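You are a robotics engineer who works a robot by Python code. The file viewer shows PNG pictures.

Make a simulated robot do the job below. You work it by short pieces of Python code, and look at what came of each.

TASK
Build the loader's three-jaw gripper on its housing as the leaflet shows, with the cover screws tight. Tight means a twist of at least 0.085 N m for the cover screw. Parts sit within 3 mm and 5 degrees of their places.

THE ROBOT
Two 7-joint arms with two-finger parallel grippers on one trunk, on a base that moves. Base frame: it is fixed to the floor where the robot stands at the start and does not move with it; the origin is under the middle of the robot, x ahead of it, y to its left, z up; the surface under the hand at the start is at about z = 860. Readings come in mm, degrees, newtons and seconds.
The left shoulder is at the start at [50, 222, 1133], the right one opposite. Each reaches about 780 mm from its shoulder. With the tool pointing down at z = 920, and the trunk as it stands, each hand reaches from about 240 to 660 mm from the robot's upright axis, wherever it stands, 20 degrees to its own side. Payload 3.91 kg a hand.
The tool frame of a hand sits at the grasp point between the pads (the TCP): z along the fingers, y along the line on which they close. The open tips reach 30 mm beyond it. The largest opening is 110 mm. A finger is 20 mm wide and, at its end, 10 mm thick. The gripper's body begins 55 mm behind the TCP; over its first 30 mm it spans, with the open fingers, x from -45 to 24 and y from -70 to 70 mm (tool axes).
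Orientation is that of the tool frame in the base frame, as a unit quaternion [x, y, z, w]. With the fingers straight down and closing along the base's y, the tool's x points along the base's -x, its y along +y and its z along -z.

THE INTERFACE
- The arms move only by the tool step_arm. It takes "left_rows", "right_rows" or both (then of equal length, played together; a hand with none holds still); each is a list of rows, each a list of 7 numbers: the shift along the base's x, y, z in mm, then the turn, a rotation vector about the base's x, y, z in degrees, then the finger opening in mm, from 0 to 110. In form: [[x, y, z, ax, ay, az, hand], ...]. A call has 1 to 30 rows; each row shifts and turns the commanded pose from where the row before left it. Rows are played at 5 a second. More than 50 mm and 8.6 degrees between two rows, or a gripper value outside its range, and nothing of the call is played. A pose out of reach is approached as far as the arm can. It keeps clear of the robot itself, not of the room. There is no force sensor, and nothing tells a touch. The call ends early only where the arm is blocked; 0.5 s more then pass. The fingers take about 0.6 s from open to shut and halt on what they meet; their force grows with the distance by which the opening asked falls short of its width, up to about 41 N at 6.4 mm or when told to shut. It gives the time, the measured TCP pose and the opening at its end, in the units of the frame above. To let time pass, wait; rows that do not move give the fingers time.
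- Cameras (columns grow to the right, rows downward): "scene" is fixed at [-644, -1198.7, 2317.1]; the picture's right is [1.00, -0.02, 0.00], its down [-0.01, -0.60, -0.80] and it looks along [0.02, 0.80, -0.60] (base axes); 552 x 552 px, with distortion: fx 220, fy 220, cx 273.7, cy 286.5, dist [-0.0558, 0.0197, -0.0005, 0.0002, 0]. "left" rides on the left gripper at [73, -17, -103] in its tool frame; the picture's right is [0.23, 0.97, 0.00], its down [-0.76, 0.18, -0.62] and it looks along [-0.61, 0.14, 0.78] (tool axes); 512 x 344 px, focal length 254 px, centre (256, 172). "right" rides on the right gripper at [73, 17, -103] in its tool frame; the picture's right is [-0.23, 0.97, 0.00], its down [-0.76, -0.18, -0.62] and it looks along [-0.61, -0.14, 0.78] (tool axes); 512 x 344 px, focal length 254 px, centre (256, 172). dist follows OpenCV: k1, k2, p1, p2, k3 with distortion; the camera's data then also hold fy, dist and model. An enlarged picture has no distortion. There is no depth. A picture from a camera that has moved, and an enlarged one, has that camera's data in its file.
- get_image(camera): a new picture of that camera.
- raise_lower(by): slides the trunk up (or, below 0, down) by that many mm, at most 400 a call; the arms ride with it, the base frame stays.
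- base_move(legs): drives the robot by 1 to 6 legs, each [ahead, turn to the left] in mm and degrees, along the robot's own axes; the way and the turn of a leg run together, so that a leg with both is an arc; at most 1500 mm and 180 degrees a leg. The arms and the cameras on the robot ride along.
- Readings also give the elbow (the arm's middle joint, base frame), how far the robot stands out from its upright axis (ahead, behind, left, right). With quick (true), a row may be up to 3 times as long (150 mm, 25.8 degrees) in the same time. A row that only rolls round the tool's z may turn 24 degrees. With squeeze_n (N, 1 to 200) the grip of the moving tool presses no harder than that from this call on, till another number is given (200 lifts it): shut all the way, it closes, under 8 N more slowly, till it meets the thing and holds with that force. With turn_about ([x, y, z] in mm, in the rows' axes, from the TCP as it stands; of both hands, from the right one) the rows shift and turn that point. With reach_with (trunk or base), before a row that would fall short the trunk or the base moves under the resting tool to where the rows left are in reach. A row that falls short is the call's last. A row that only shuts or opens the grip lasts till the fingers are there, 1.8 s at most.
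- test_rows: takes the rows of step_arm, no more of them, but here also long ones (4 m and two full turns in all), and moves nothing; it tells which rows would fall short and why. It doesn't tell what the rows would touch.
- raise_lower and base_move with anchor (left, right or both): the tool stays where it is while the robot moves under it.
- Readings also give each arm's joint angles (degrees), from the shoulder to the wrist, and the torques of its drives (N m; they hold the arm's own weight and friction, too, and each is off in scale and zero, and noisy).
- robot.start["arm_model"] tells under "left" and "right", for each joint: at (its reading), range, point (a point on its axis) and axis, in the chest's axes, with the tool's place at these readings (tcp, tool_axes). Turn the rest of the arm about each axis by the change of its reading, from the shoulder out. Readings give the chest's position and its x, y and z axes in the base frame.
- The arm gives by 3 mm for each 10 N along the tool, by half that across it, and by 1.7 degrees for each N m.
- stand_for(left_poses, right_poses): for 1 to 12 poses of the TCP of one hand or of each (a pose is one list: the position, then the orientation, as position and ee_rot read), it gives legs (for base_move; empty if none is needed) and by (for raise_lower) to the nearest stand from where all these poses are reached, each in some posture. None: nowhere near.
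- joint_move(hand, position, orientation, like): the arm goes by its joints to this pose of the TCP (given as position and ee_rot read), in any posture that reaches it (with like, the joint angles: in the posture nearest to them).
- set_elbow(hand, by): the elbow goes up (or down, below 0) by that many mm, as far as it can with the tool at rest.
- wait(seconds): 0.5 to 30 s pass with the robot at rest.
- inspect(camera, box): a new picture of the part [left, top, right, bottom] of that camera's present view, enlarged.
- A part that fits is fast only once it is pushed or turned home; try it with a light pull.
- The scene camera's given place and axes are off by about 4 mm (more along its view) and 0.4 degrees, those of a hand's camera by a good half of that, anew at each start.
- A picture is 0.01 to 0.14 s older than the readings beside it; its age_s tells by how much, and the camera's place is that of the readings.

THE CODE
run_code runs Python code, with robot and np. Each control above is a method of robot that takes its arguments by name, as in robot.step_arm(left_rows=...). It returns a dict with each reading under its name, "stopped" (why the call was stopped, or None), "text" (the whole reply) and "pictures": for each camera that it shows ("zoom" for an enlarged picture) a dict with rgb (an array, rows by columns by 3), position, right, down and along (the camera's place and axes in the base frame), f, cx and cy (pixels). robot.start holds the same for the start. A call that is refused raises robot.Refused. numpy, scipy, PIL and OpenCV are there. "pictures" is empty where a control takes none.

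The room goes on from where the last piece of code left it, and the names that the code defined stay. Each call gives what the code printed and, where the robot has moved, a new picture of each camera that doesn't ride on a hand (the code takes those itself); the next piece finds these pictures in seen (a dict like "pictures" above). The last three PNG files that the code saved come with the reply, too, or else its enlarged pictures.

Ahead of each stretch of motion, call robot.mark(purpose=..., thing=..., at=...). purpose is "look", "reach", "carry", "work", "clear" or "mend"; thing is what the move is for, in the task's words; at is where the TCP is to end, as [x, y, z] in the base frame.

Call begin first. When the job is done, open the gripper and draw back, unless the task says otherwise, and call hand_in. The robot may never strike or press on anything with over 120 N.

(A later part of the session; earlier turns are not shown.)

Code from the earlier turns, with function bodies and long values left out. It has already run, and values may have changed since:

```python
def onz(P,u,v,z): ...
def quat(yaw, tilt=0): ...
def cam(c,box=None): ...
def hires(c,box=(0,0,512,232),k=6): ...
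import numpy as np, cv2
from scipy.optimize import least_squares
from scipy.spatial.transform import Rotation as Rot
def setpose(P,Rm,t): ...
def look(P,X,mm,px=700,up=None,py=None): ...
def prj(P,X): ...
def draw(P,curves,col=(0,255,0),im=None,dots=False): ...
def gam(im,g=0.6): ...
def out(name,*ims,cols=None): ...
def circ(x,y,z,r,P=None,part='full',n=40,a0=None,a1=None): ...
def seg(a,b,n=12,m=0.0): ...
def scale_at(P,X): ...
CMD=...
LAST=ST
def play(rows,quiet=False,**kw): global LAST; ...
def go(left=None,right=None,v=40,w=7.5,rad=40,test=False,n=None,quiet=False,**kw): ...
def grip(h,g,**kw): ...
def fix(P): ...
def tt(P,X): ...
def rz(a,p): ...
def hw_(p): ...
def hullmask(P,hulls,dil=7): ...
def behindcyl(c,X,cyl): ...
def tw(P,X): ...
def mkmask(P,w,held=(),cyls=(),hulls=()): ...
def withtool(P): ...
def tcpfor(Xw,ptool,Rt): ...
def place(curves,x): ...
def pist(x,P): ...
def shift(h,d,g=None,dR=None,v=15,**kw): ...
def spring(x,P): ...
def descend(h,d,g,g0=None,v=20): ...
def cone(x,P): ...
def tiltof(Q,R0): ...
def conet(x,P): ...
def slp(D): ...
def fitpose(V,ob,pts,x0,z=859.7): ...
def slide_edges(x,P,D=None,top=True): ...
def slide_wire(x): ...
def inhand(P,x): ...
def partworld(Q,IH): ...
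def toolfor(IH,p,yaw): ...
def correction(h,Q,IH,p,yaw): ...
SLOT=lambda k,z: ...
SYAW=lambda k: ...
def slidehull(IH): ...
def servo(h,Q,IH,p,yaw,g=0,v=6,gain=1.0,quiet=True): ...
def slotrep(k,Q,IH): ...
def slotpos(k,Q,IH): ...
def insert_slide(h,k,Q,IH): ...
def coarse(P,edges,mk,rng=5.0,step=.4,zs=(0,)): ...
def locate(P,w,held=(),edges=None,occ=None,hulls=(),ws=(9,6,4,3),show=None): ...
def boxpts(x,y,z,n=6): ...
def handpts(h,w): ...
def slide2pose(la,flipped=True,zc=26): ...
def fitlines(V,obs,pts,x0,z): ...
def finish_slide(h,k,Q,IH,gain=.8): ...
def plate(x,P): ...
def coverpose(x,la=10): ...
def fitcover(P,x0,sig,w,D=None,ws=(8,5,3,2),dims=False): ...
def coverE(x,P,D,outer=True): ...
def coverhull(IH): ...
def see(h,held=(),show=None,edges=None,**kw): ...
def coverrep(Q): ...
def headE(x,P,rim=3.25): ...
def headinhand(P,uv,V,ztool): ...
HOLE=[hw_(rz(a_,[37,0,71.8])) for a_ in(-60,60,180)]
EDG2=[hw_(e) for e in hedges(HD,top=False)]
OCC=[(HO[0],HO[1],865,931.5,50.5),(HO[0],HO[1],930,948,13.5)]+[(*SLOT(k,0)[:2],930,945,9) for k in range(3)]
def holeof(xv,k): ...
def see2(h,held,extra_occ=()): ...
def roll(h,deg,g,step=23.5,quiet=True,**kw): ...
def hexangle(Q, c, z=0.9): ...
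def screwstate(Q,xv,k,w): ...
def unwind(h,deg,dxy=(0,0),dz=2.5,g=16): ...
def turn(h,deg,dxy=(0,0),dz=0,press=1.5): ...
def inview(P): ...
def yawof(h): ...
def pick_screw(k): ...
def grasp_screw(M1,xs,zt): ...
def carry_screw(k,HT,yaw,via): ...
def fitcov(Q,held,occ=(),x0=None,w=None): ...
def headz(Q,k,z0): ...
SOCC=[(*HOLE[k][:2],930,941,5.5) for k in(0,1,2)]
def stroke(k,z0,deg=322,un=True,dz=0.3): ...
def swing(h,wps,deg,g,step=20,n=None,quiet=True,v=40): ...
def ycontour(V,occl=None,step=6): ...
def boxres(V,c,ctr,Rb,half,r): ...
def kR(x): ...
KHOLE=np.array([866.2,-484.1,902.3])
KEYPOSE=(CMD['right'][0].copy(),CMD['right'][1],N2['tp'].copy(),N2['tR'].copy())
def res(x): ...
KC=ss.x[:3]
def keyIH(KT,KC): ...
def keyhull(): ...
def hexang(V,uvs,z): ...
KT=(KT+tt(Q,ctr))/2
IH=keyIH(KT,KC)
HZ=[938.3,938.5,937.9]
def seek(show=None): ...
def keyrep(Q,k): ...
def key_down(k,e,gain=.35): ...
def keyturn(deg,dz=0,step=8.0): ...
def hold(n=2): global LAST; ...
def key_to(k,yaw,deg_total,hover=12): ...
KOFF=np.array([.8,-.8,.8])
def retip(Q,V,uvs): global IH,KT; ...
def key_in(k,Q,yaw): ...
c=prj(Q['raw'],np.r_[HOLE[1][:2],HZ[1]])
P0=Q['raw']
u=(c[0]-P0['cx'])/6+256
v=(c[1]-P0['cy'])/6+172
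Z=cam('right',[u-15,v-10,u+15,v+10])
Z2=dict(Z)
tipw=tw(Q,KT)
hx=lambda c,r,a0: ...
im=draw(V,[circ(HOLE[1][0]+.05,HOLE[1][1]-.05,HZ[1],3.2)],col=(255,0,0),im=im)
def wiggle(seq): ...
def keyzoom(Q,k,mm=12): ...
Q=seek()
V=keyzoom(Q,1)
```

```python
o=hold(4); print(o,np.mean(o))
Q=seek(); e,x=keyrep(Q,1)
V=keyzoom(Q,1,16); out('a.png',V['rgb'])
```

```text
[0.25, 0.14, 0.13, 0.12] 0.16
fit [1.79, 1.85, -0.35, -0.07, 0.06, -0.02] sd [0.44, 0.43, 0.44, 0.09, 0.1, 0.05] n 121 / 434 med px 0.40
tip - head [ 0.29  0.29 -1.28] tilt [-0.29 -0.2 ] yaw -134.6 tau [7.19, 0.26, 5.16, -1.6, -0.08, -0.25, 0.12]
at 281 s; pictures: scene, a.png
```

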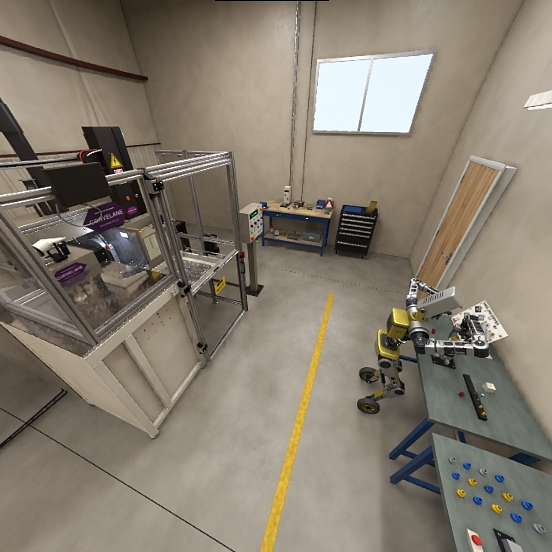

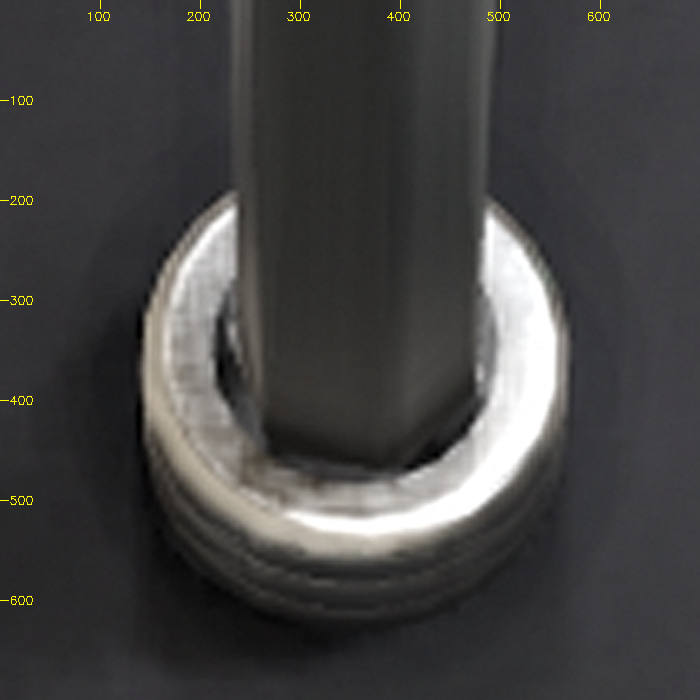

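```python
for i in range(2):
    r=keyturn(-8,dz=-.1); o=[r['right_joint torques'][6]]+hold(2); print(i,o,np.mean(o))
    if np.mean(o)>.23: break
Q=seek(); e,x=keyrep(Q,1)
V=keyzoom(Q,1,16); out('a.png',gam(V['rgb'],.7))
```

```text
0 [0.26, 0.27, 0.2] 0.24333333333333332
fit [2.17, 1.01, -0.39, -0.04, 0.01, -0.07] sd [0.41, 0.38, 0.4, 0.07, 0.09, 0.04] n 129 / 434 med px 0.34
tip - head [ 0.39  0.22 -1.65] tilt [-0.19 -0.29] yaw -142.3 tau [7.22, 0.26, 4.75, -1.8, 0.05, -0.16, 0.2]
at 283 s; pictures: scene, a.png
```

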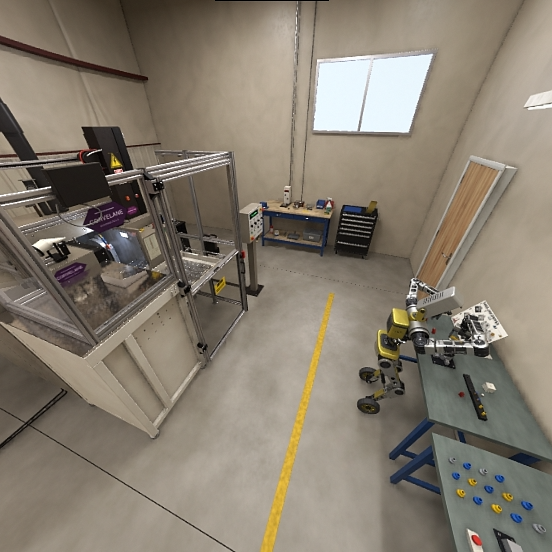

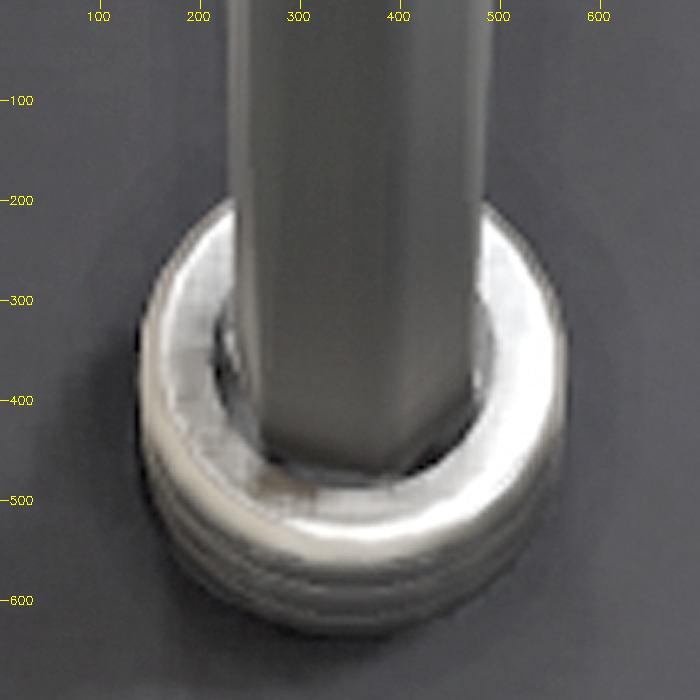

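```python
robot.mark(purpose='work',thing='cover screw 3, with the hex key',at=[691,-197,1084])
print(KOFF)
Q=key_to(2,-47.7,142.3-47.7-2.5)
e,x=keyrep(Q,2); print(LAST['right_joint angles'],LAST['right_gripper_width'])
VH=look(Q,np.r_[HOLE[2][:2],HZ[2]+9],26,900)
tipw=tw(Q,KT)
out('a.png',draw(VH,[hx(tipw,2.9,x[5])],im=gam(VH['rgb'],.7)))
```

```text
[ 0.8 -0.8  0.8]
right pos [690.9, -197.0, 1083.2] err [0.3, -1.7, 0.3] rot err [0.42, -0.1, 0.06] grip 78.8 
   q [110.2, 18.2, -81.3, 112.0, -66.5, 96.5, -56.8] tau [8.5, -0.52, 7.39, -2.1, 0.17, 0.09, 0.01] elbow [605.1, -471.0, 1233.6]
t 286.2 chest [409.8, -76.1, 1132.7] stopped None
fit [1.42, 1.16, 0.26, -0.02, 0.13, -0.07] sd [0.29, 0.28, 0.16, 0.05, 0.05, 0.03] n 281 / 446 med px 0.22
tip - head [ 0.23  0.58 22.54] tilt [0.17 0.01] yaw -47.7 tau [8.5, -0.52, 7.39, -2.1, 0.17, 0.09, 0.01]
[110.2, 18.2, -81.3, 112.0, -66.5, 96.5, -56.8] 78.8
at 286 s; pictures: scene, a.png
```

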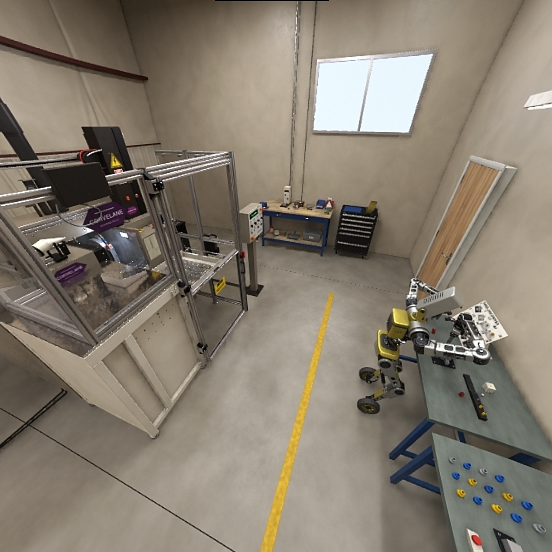

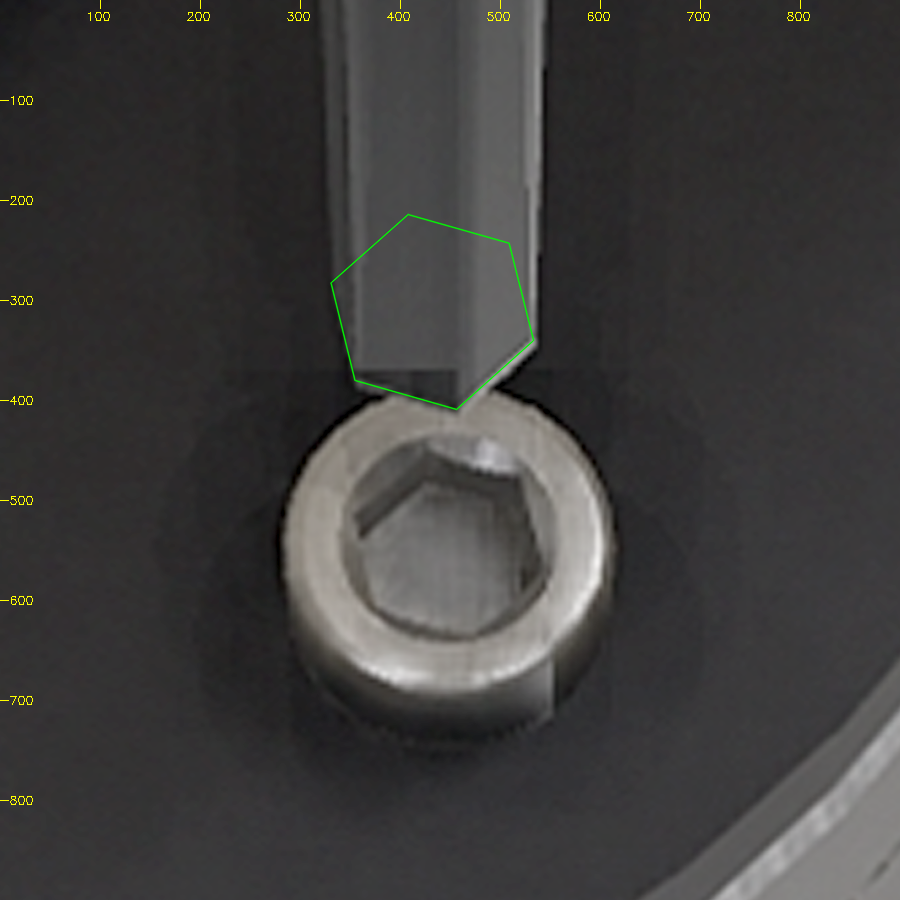

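```python
retip(Q,VH,[(357,386),(459,414),(536,345)])
sa=hexang(VH,[(353,514),(428,448),(521,476),(543,573)],937.1); print('socket',sa)
yaw=-47.7+np.clip(sa-12.3,-1.5,1.5)*.5
Q,e=key_in(2,Q,yaw)
V=keyzoom(Q,2,16); out('a.png',gam(V['rgb'],.7))
```

```text
tip [ -1.71170042   0.35797631 123.82466668] key hex 12.634531643990913
socket 11.464108583948233
fit [0.98, 1.15, 1.37, -0.06, 0.07, -0.11] sd [0.33, 0.32, 0.18, 0.07, 0.06, 0.03] n 205 / 446 med px 0.13
tip - head [0.13 0.04 2.03] tilt [-0.12  0.16] yaw -48.2 tau [7.66, 0.76, 6.45, -1.84, -0.29, 0.25, -0.01]
fit [0.97, 1.03, -0.35, -0.05, 0.09, -0.1] sd [0.32, 0.34, 0.19, 0.07, 0.06, 0.03] n 197 / 446 med px 0.11
tip - head [-0.24  0.46 -0.9 ] tilt [-0.31  0.06] yaw -48.2 tau [7.24, 0.24, 4.19, -1.24, -0.25, -0.01, 0.04]
at 288 s; pictures: scene, a.png
```

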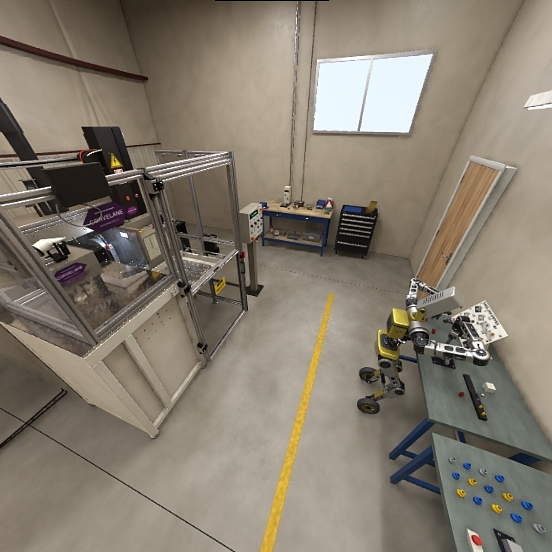

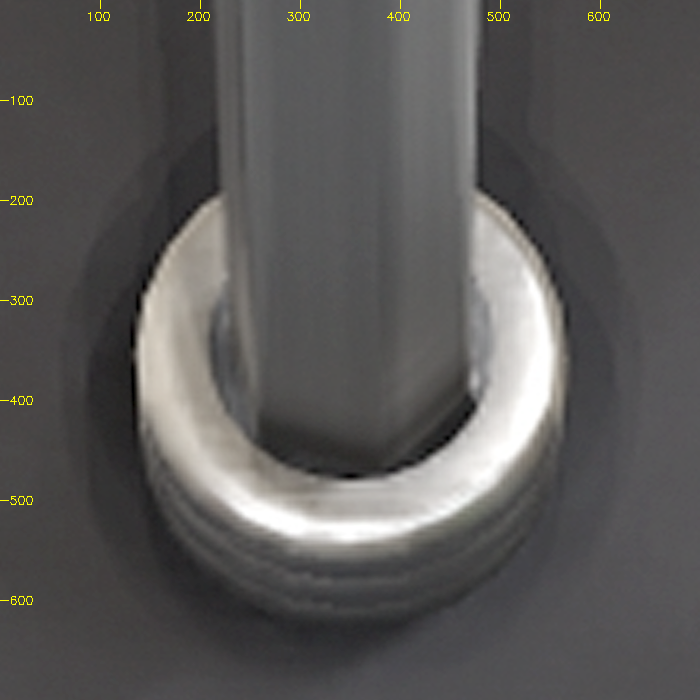

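```python
r=keyturn(-16,dz=.8); o=[r['right_joint torques'][6]]+hold(2); print(o,np.mean(o)); tot=16
for i in range(3):
    if np.mean(o)>.21: break
    r=keyturn(-8); tot+=8; o=[r['right_joint torques'][6]]+hold(2); print(tot,o,np.mean(o))
Q=seek(); e,x=keyrep(Q,2)
V=keyzoom(Q,2,16); out('a.png',gam(V['rgb'],.7))
```

```text
[0.34, 0.33, 0.29] 0.32
fit [1.32, -0.45, -0.43, 0.08, 0.18, -0.03] sd [0.3, 0.28, 0.15, 0.06, 0.06, 0.03] n 245 / 466 med px 0.23
tip - head [-0.07  0.54 -0.8 ] tilt [0.09 0.21] yaw -63.4 tau [6.94, 0.52, 3.95, -1.72, -0.14, 0.2, 0.29]
at 290 s; pictures: scene, a.png
```

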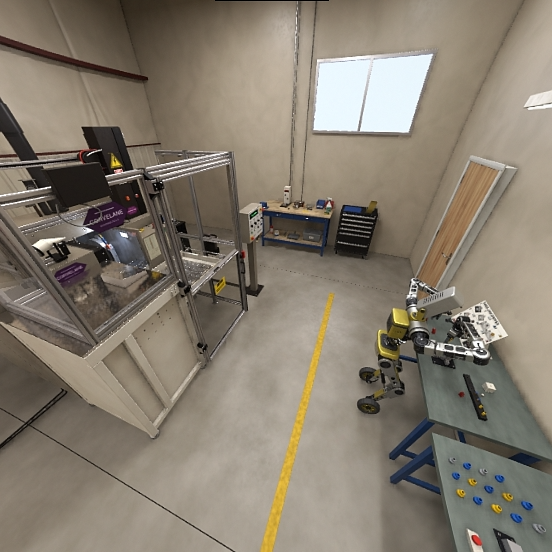

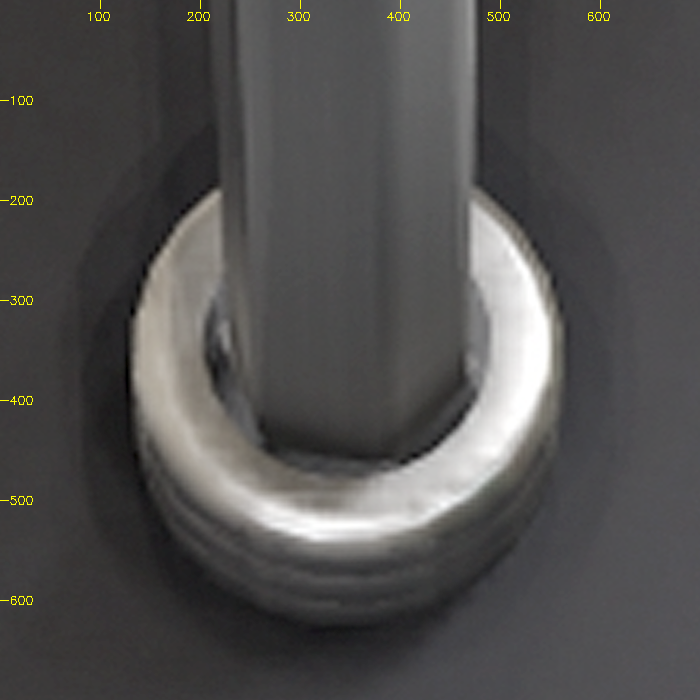

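```python
print(KEYPOSE[0],KEYPOSE[2],KHOLE, Rot.from_matrix(KEYPOSE[3]).as_euler('xyz',degrees=True) if not isinstance(KEYPOSE[3],Rot) else KEYPOSE[3].as_euler('xyz',degrees=True))
robot.mark(purpose='carry',thing='hex key, back to its block',at=[864,-483,988])
keyturn(4,dz=1.8)
p0,R0,_=CMD['right']
tp,Rt=toolfor(IH,np.r_[866.8,-484,902.3+16]-KOFF,-21.6)
Rm=Rot.from_euler('z',20,degrees=True)*R0
go(right=[(p0+[0,0,12],None,0),(p0+[0,0,34],None,0),(np.r_[(p0[:2]+tp[:2])/2,p0[2]+30],Rm,0),(tp+[-3,5,16],Rt,0),(tp,Rt,0)],v=38,rad=14)
P=fix(hires('right',(90,0,420,172)))
VH=look(P,[866.8,-484,908],50,900)
out('a.png',draw(VH,[hx(tw(P,KT),2.9,-21.6),circ(866.8,-484,902.3,4)],im=gam(VH['rgb'],.8)))
```

```text
[ 862.61269439 -482.09216229  987.02595738] [ 863.31218664 -482.59205341  987.21029379] [ 866.2 -484.1  902.3] [179.89487303   1.33930161 158.57747024]
right pos [863.7, -483.0, 1041.6] err [-0.2, -1.3, 0.3] rot err [0.18, 0.03, -0.3] grip 78.8 
   q [99.1, 28.6, -86.9, 59.6, -87.3, 100.3, -147.7] tau [11.52, 0.18, 6.67, -0.09, -0.08, 0.0, -0.05] elbow [581.1, -515.6, 1178.6]
t 293.0 chest [410.3, -76.0, 1134.6] stopped None
at 293 s; pictures: scene, a.png
```

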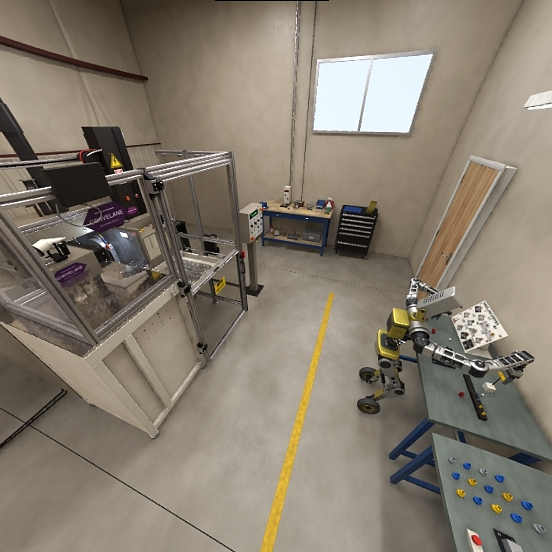

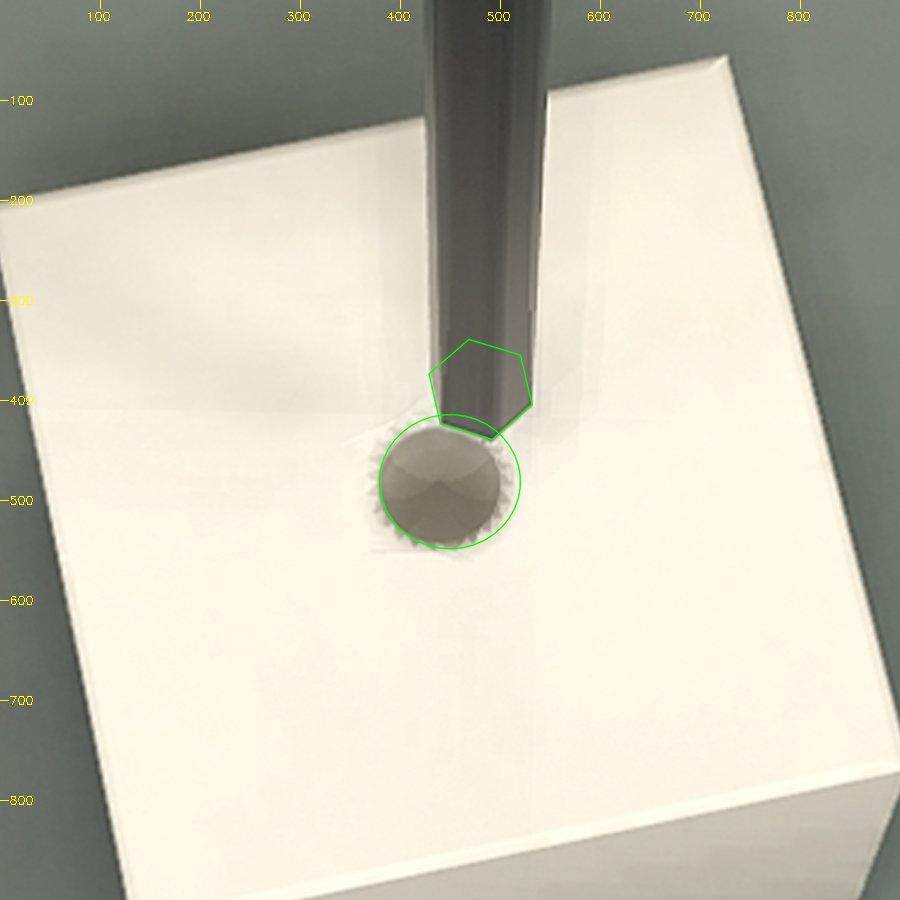

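```python
hole=onz(VH,439,485,902.3); print(hole)
# tip along its sight line, 1.5 mm further out of the grip than the first model
c0=tt(P,P['position']); KT=c0+(KT-c0)*(KT[2]+1.5-c0[2])/(KT[2]-c0[2]); IH=keyIH(KT,KC); print(KT)
tip=tw(P,KT); d=np.r_[hole[:2],902.3+3]-tip; print(d)
p0=CMD['right'][0].copy()
go(right=[(p0+d*[.8,.8,.5],None,0),(p0+d*[.8,.8,1],None,0)],v=8,rad=3,quiet=True)
P=fix(hires('right',(90,0,420,172)))
VH=look(P,hole+[0,0,2],24,700); print(tw(P,KT)-hole)
out('a.png',draw(VH,[hx(tw(P,KT),2.9,-21.6),circ(*hole,3.45)],im=gam(VH['rgb'],1.0)))
```

```text
[ 866.96870576 -483.36148087  902.3       ]
[ -2.20396513   0.25284656 125.32466668]
[  0.42822401   2.4463077  -10.75914644]
[-0.28407267  0.83084846  3.10142921]
at 294 s; pictures: scene, a.png
```

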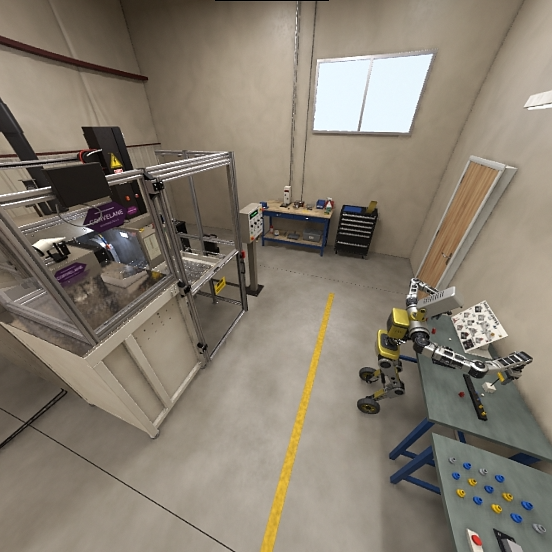

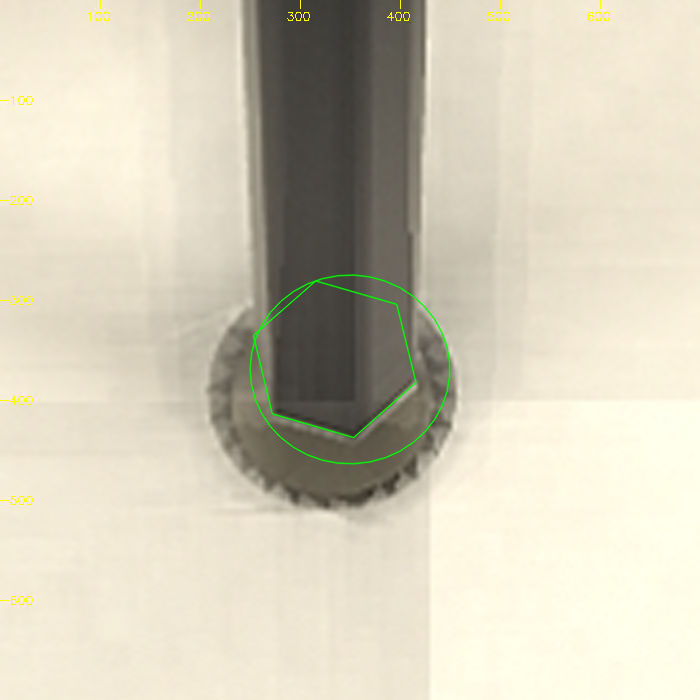

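```python
print(LAST['right_joint torques'])
p0=CMD['right'][0].copy(); dz=988.6-p0[2]
go(right=[(p0+[0,0,-8],None,0)],v=4,quiet=True); print(LAST['right_joint torques'],LAST['right_position'],CMD['right'][0])
lag=LAST['right_position'][2]-CMD['right'][0][2]
if lag<1.8:
    go(right=[(p0+[0,0,dz],None,0)],v=11)
P=fix(hires('right',(90,0,420,172)))
VH=look(P,hole+[0,0,10],70,600)
out('a.png',VH['rgb'])
```

```text
[11.67, -0.3, 6.9, 0.1, 0.02, -0.05, -0.03]
[11.83, -0.05, 6.94, -0.57, -0.01, 0.1, -0.04] [865.8, -481.1, 1023.4] [ 864.21154303 -479.74355565 1022.55045187]
right pos [864.6, -482.7, 989.7] err [0.4, -3.0, 1.1] rot err [0.15, -0.08, 0.04] grip 78.8 
   q [94.0, 29.9, -88.1, 62.7, -89.2, 94.9, -146.7] tau [11.78, -0.67, 6.92, -0.47, -0.03, -0.03, -0.06] elbow [577.0, -520.4, 1156.2]
t 296.3 chest [410.3, -76.0, 1134.6] stopped None
at 296 s; pictures: scene, a.png
```

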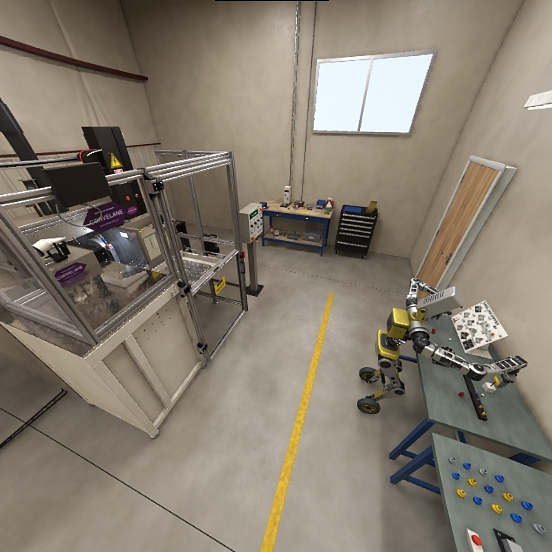

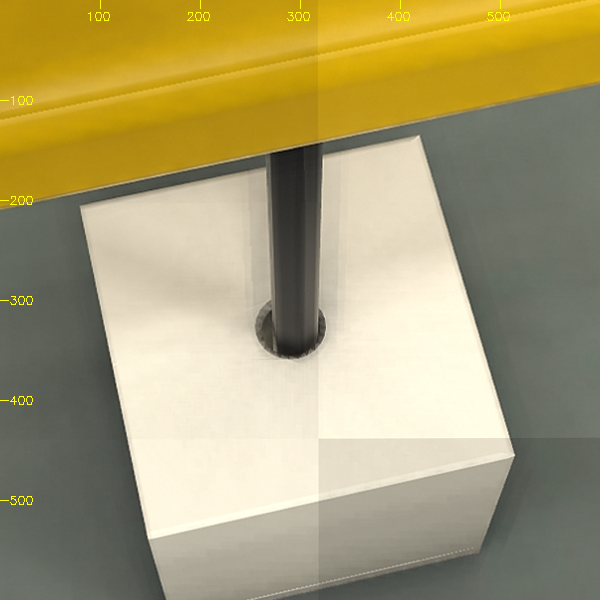

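```python
Z=cam('scene',[440,360,510,430]); 
V=look(Z,[740,-520,870],420,1000)
pts=[np.array([[866.9,-483.4,902.3]]),np.array([[645,-523,860],[645,-523,910]]),np.array([[787,-527,860],[787,-527,877]]),np.array([[781.6,-401,880],[748.5,-485,880]])]
im=draw(V,[circ(866.9,-483.4,902.3,4),circ(645,-523,860,10),circ(645,-523,910,8),circ(787,-527,860,7),circ(781.6,-401,880,4),circ(748.5,-485,880,4)])
out('a.png',im)
```

```text
at 296 s; pictures: a.png
```

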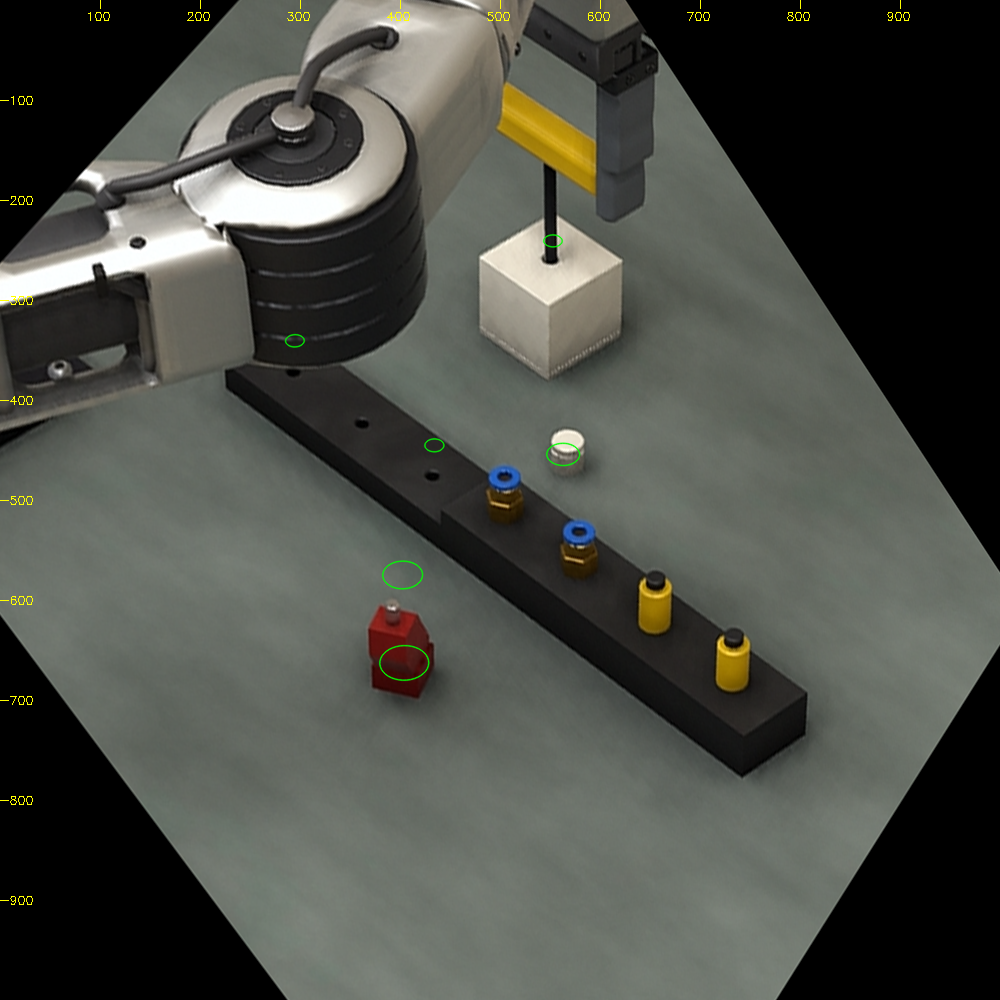

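```python
off=np.array([866.9,-483.4,902.3])-onz(V,550,260,902.3); print(off)
a,b=onz(V,372,686,860)+off,onz(V,419,697,860)+off; print(a,b,np.linalg.norm(a-b),np.degrees(np.arctan2(*(b-a)[1::-1])))
for nm,uv,z in [('pin',(392,606),918),('tip3',(567,440),877),('f1',(504,478),905),('f2',(578,532),905),('s1',(655,579),915),('s2',(733,636),915),('hole3',(433,475),875)]: print(nm,(onz(V,*uv,z)+off).round(1))
Z=cam('scene',[454,387,468,401]); V2=look(Z,[640,-527,882],80,700); out('a.png',gam(V2['rgb'],.7))
```

```text
[12.07304353  4.38051419  0.        ]
[ 639.42665848 -512.85318455  860.        ] [ 642.24284547 -532.85361472  860.        ] 20.197725514597263 -81.98508392455318
pin [ 632.1 -526.7  918. ]
tip3 [ 791.2 -528.   877. ]
f1 [ 731.2 -527.7  905. ]
f2 [ 715.5 -568.9  905. ]
s1 [ 694.9 -612.8  915. ]
s2 [ 679.  -654.1  915. ]
hole3 [ 748.7 -485.9  875. ]
at 296 s; pictures: a.png
```

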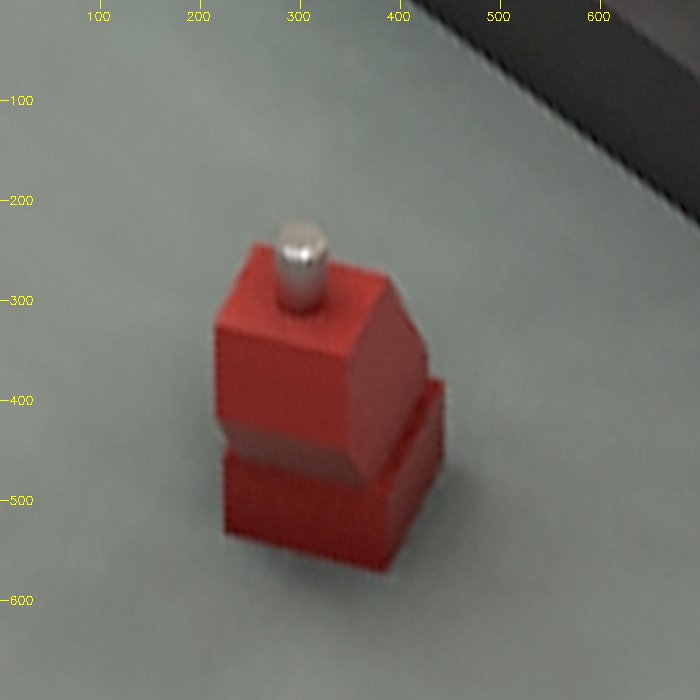

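```python
def jawpts(s):
    # s: hb, H, xf, xr, zf, xp, hp, w, b
    hb,H,xf,xr,zf,xp,hp,w,b=s
    return dict(bFR=(b,-b,0),bFL=(b,b,0),bRR=(-b,-b,0),bRL=(-b,b,0),tFR=(b,-b,hb),tFL=(b,b,hb),tRR=(-b,-b,hb),tRL=(-b,b,hb),
      uFR=(xf,-w,H),uFL=(xf,w,H),uRR=(xr,-w,H),uRL=(xr,w,H),vFR=(xf,-w,zf),vFL=(xf,w,zf),pin=(xp,0,H+hp),pin0=(xp,0,H))
# viewed from the front: picture-left is the jaw's right (-y)
ob=dict(bFR=(224,533),bFL=(388,573),bRL=(444,457),tFL=(388,487),tFR=(224,452),tRL=(444,381),uFR=(215,325),uFL=(348,353),uRR=(256,243),uRL=(388,273),vFR=(217,422),vFL=(347,452),pin=(302,238),pin0=(302,298))
def f(x):
    p=jawpts(x[3:]); return np.concatenate([prj(V2,rz(x[2],p[k])+[x[0],x[1],860])-uv for k,uv in ob.items()])
r_=least_squares(f,[638,-526,188,14,50,18,4,35,11,8,8,10]); print(r_.x.round(2),r_.fun.round())
J3=r_.x[:2]+off[:2]; J3Y=r_.x[2]; JS=r_.x[3:]; print(J3,J3Y)
out('a.png',V2['rgb'][::4,::4])
```

```text
[ 637.82 -526.11  188.66   13.17   42.26   18.18    4.34   26.66   11.17
    9.47    7.85    9.85] [ 1. -0. -0. -0. -1.  1. -0.  5.  1. -0. -1. -4.  1. -2. -1.  2.  0. -1.
 -1.  1. -0. -1.  1.  1. -0.  0. -0. -0.]
[ 649.89170266 -521.73248575] 188.65821526425347
at 296 s; pictures: a.png
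```

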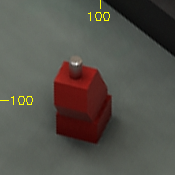

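```python
JS=np.array([13.2,42.2,18.2,4.3,26.7,11.2,9.5,8,10])
JG=np.array([4,0,45.5])   # TCP in the jaw's frame
robot.mark(purpose='clear',thing='hex key',at=[864,-480,1022])
grip('right',100,quiet=True)
p0=CMD['right'][0].copy()
tgt=np.r_[J3,859.7]+rz(J3Y,JG)
robot.mark(purpose='reach',thing='red jaw',at=[float(v) for v in tgt])
go(right=[(p0+[0,0,14],None,100),(p0+[0,0,36],None,100),(np.r_[(p0[:2]+tgt[:2])/2,p0[2]+25],quat(-96),60),(tgt+[0,0,48],quat(J3Y),38)],v=36,w=19,rad=16,quick=True)
P=fix(hires('right',(90,0,420,232)))
def jawE(P=None):
    p={k:np.array(v,float) for k,v in jawpts(JS).items()}
    pr=[('uFR','uFL'),('uRR','uRL'),('uFR','uRR'),('uFL','uRL'),('bRR','bRL'),('tRR','tRL'),('tRR','tFR'),('tRL','tFL'),('bRR','tRR'),('bRL','tRL')]
    return [seg(p[a],p[b]) for a,b in pr]+[circ(JS[5],0,JS[1]+JS[6],2.4)]
V=look(P,np.r_[J3,882],70,900)
out('a.png',gam(V['rgb'],.7),draw(V,place(jawE(),np.r_[J3,859.7,0,0,J3Y]),im=gam(V['rgb'],.7)),cols=2)
```

```text
right pos [648.0, -522.3, 953.5] err [2.1, 0.0, 0.3] rot err [0.33, 0.14, -0.28] grip 37.7 
   q [92.6, 74.2, -91.2, 114.6, -88.6, 90.9, 11.0] tau [6.51, -0.63, 7.35, -0.33, 0.18, 0.14, -0.02] elbow [369.5, -597.9, 1138.4]
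t 299.8 chest [410.4, -76.0, 1134.3] stopped None
at 300 s; pictures: scene, a.png
```

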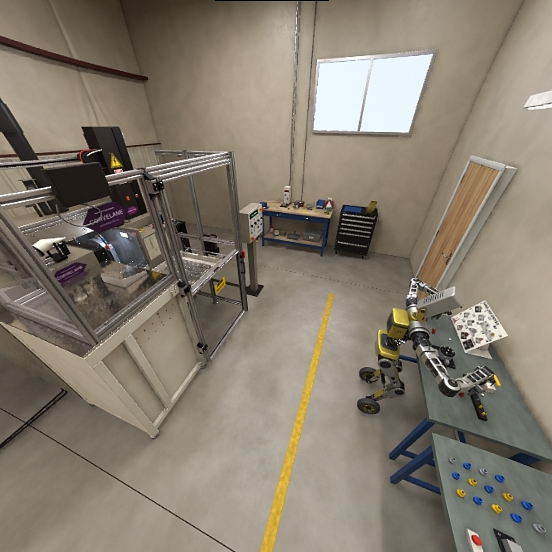

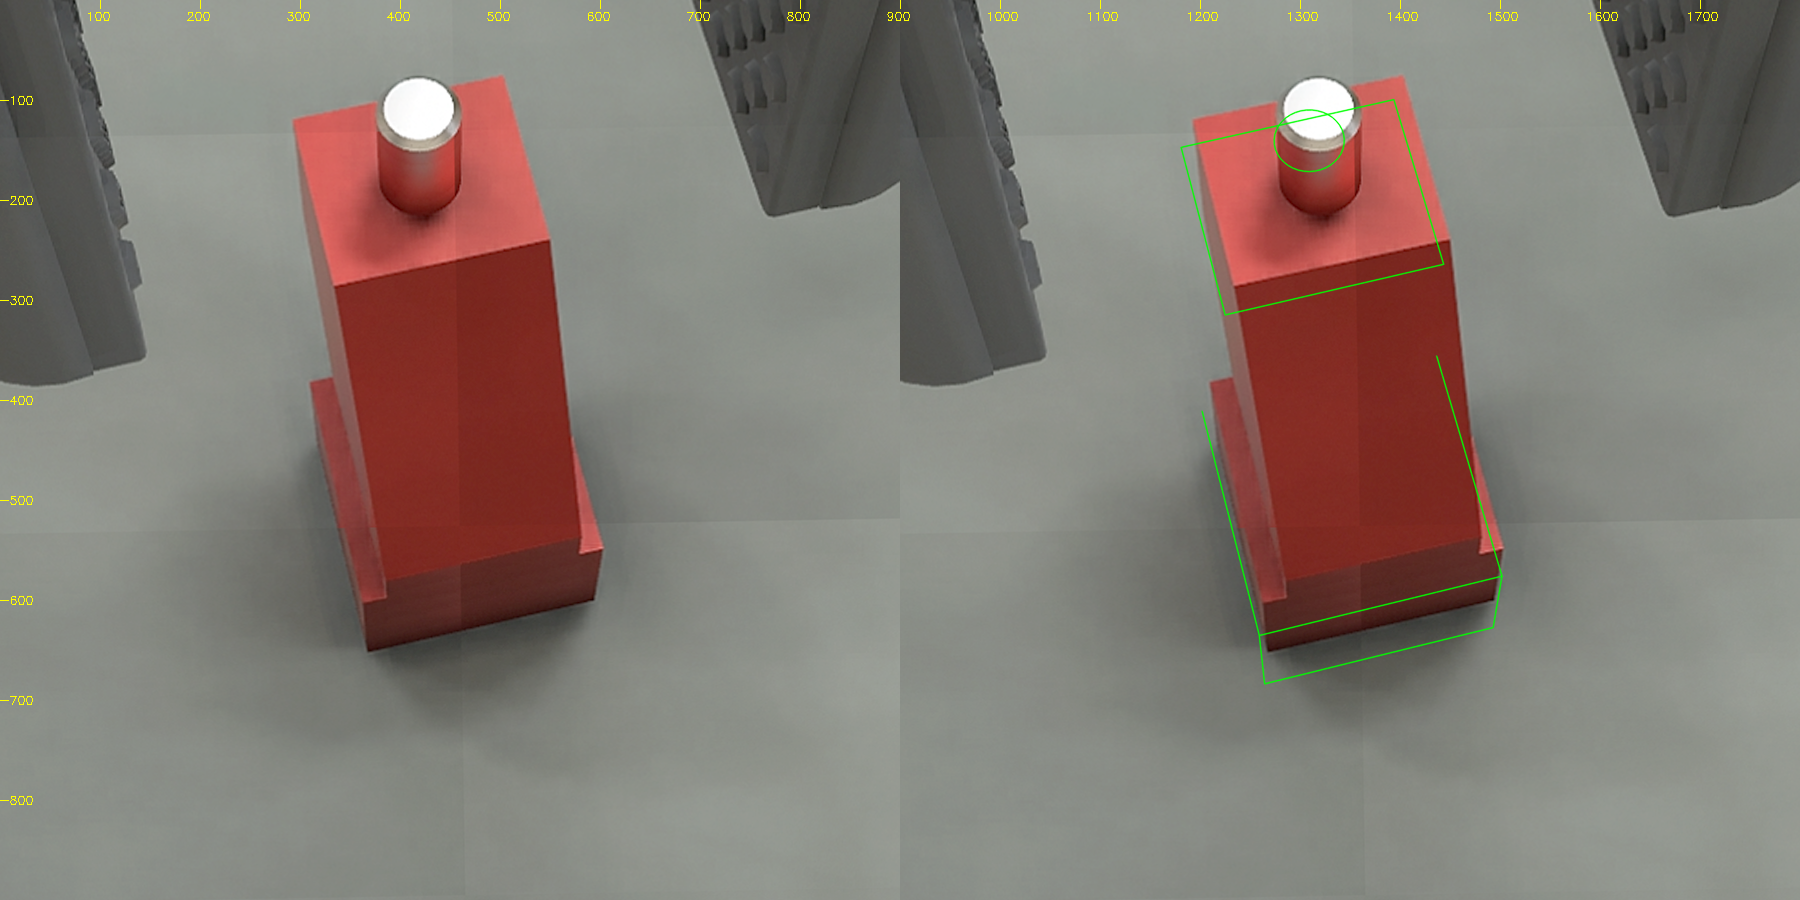

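```python
def jawpts(s):
    hb,H,xf,xr,zf,xp,hp,w,b,zr=s
    return {k:np.array(v,float) for k,v in dict(bFR=(b,-b,0),bFL=(b,b,0),bRR=(-b,-b,0),bRL=(-b,b,0),tFR=(b,-b,hb),tFL=(b,b,hb),tRR=(-b,-b,hb),tRL=(-b,b,hb),
      uFR=(xf,-w,H),uFL=(xf,w,H),uRR=(xr,-w,H),uRL=(xr,w,H),vFR=(xf,-w,zf),vFL=(xf,w,zf),pin=(xp,0,H+hp),pin0=(xp,0,H),wRL=(-b,w,zr),wRR=(-b,-w,zr),sRL=(-b,w,hb),sRR=(-b,-w,hb)).items()}
ob2=dict(uFL=(293,120),uFR=(504,76),uRL=(335,286),uRR=(550,239),tFL=(310,383),tRL=(362,602),tRR=(603,547),bRL=(367,651),bRR=(595,599),wRL=(385,580),wRR=(582,536),sRL=(386,597),sRR=(580,553),pin=(418,109),pin0=(420,177))
def f(x):
    p=jawpts(x[6:]); return np.concatenate([prj(V2,rz(x[2],p[k])+[x[0],x[1],860])-uv for k,uv in ob.items()]+[1.5*(prj(V,rz(x[5],p[k])+[x[3],x[4],859.7])-uv) for k,uv in ob2.items()])
r_=least_squares(f,[638,-526,188,648,-522,188,13,42,18,4,27,11,9,8,10,18]); print(r_.x.round(2),r_.fun.round())
JS=r_.x[6:].copy(); J3=r_.x[3:5].copy(); J3Y=r_.x[5]
print('pin r',34*scale_at(V,np.r_[J3,911]),42*scale_at(V,np.r_[J3,910]))
out('a.png',V2['rgb'][::4,::4])
```

```text
[ 637.89 -526.03  188.55  647.32 -521.09  187.69   13.     41.86   17.84
    3.97   26.22   11.06    9.73    7.94    9.9    17.01] [ 0. -1. -1. -1. -1. -0. -0.  5. -0.  0. -0. -4.  1. -2.  1.  2.  0. -1.
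  1.  1. -1. -1.  2.  1. -0. -0. -0.  1. -0. -0. -1.  0. -2. -0.  0.  0.
  1. -2.  2.  0. -0.  1.  2.  1. -1.  1.  1.  0. -0. -0.  1. -1. -1.  0.
  0.  0. -0.  0.]
pin r 2.287934817537524 2.8420407039000337
at 300 s; pictures: a.png
```

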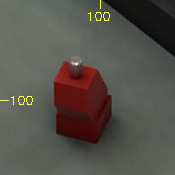

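```python
JS=np.array([13,42,18,4,26.2,11,9.8,8,10,17]); JP=jawpts(JS)
def jaw_grasp(h,P,J,JY):
    tgt=np.r_[J,859.7]+rz(JY,JG); d=tgt-P['tp']; p0=CMD[h][0].copy()
    dR=quat(JY)*Rot.from_matrix(P['tR']).inv(); Rt=dR*CMD[h][1]
    go(**{h:[(p0+d*[1,1,.4],Rt,30),(p0+d,Rt,26)]},v=18,rad=10,quiet=True)
    grip(h,0,squeeze_n=200)
jaw_grasp('right',P,J3,J3Y)
Pg=fix(hires('right',(90,0,420,232)))
def jawE(P=None):
    p=JP; pr=[('uFR','uFL'),('uRR','uRL'),('uFR','uRR'),('uFL','uRL'),('bRR','bRL'),('wRR','wRL'),('wRR','uRR'),('wRL','uRL'),('bRR','tRR'),('bRL','tRL'),('sRR','tRR'),('sRL','tRL')]
    return [seg(p[a],p[b]) for a,b in pr]+[circ(JS[5],0,JS[1]+JS[6],2.3)]
V=look(Pg,np.r_[J3,885],64,900)
out('a.png',gam(V['rgb'],.7),draw(V,place(jawE(),np.r_[J3,859.7,0,0,J3Y]),im=gam(V['rgb'],.7)),cols=2)
```

```text
right pos [643.6, -522.4, 906.4] err [1.1, -1.6, 1.7] rot err [-0.19, 0.01, 0.01] grip 15.0 
   q [86.7, 74.5, -93.9, 115.1, -94.1, 84.2, 11.9] tau [6.02, -0.09, 7.21, 0.2, 0.04, 0.05, 0.02] elbow [367.8, -600.1, 1125.2]
t 301.4 chest [410.3, -76.0, 1134.3] stopped None
at 301 s; pictures: scene, a.png
```

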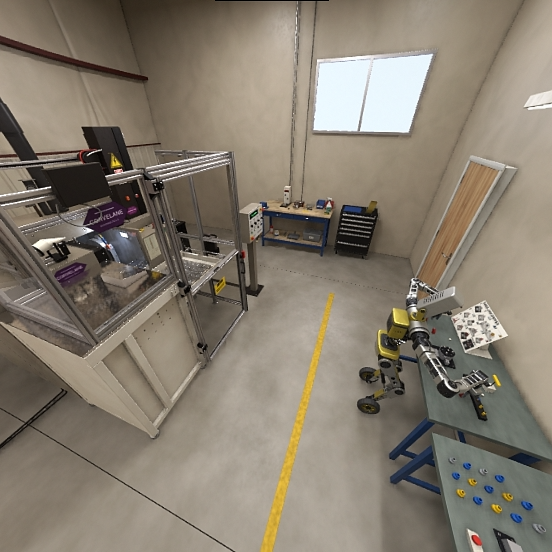

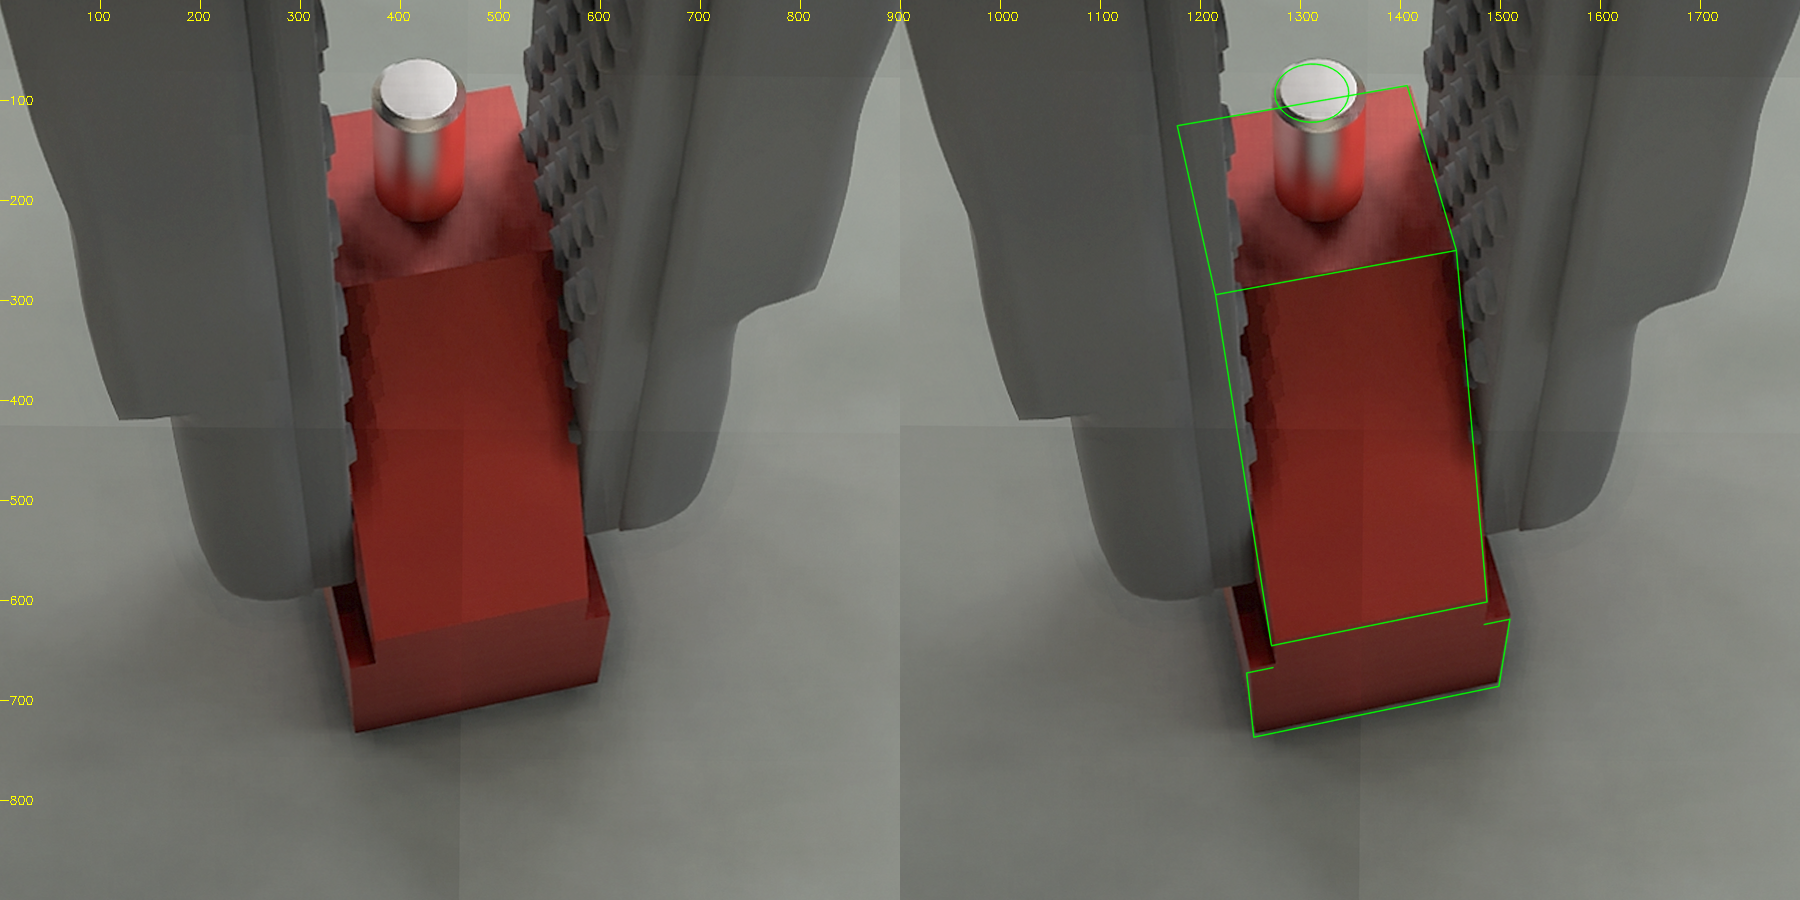

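```python
obg=dict(uFR=(510,86),wRL=(372,642),wRR=(586,597),sRL=(375,663),sRR=(585,618),tRL=(349,667),tRR=(609,613),bRL=(356,732),bRR=(598,681),pin=(418,89))
def jawfit(V,ob,x0,sig=(3,3,.5,.5,.3,1.5)):
    x0=np.array(x0,float); f=lambda x:np.r_[np.concatenate([prj(V,place([JP[k][None]],x)[0][0])-uv for k,uv in ob.items()])/1.2,(x-x0)/sig]
    r_=least_squares(f,x0); print(r_.x.round(2),(r_.fun[:-6]*1.2).round()); return r_.x
xj=jawfit(V,obg,np.r_[J3,859.7,0,0,J3Y]); IH=inhand(Pg,xj); print(IH[0].round(2),Rot.from_matrix(IH[1]).as_euler('xyz',degrees=True).round(2))
k=1; yaw=SYAW(k)-360
tp,Rt=toolfor(IH,SLOT(k,944.5+30),yaw); p0=CMD['right'][0].copy()
robot.mark(purpose='carry',thing='red jaw',at=[float(v) for v in toolfor(IH,SLOT(k,932.5),yaw)[0]])
go(right=[(p0+[0,0,25],None,0),(np.r_[p0[:2]*.75+tp[:2]*.25,1010],quat(-150),0),(np.r_[p0[:2]*.25+tp[:2]*.75,1035],quat(-100),0),(tp,Rt,0)],v=40,w=16,rad=35,quick=True)
JH=[boxpts((-26,18),(-11,11),(-12,48))]
Q=see('right',JH,edges=EDG2,occ=OCC+SOCC,show='b.png')
V=look(Q,SLOT(k,950),70,900)
def postE(k,dr=0,z=944.5):
    c=hw_(rz([0,120,-120][k],[33.9+dr,0,0]))[:2]; a=SYAW(k)
    q=lambda b,z:[rz(a,[b*sx,b*sy,0])+np.r_[c,z] for sx,sy in[(1,1),(1,-1),(-1,-1),(-1,1),(1,1)]]
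    return [np.array(q(5.2,z)),np.array(q(6,z-.8)),np.array(q(6,931.8))]
out('a.png',gam(V['rgb'],.7),draw(V,postE(k)+place(jawE(),partworld(Q,IH)),im=gam(V['rgb'],.7)),cols=2)
```

```text
[ 6.4660e+02 -5.2107e+02  8.5897e+02 -4.2000e-01 -4.0000e-02  1.8788e+02] [-0. -2.  2. -2.  2. -0.  0. -1. -1.  1. -0.  1.  1.  1. -2. -0. -0.  0.
 -1.  1.]
[4.42e+00 4.00e-02 4.73e+01] [-1.7986e+02 -1.1000e-01 -1.7998e+02]
right pos [724.9, -184.0, 1022.5] err [2.2, -1.3, 0.7] rot err [-0.04, 0.03, -0.12] grip 14.9 
   q [99.9, 13.8, -84.3, 108.1, -78.2, 94.9, -24.2] tau [8.71, 0.95, 7.5, -0.62, 0.16, 0.12, -0.05] elbow [627.5, -454.4, 1184.5]
t 304.3 chest [409.3, -77.1, 1131.4] stopped None
fit [1.76, 2.27, 1.05, -0.01, 0.0, -0.04] sd [0.28, 0.29, 0.16, 0.07, 0.06, 0.03] n 183 / 296 med px 0.23
at 304 s; pictures: scene, a.png
```

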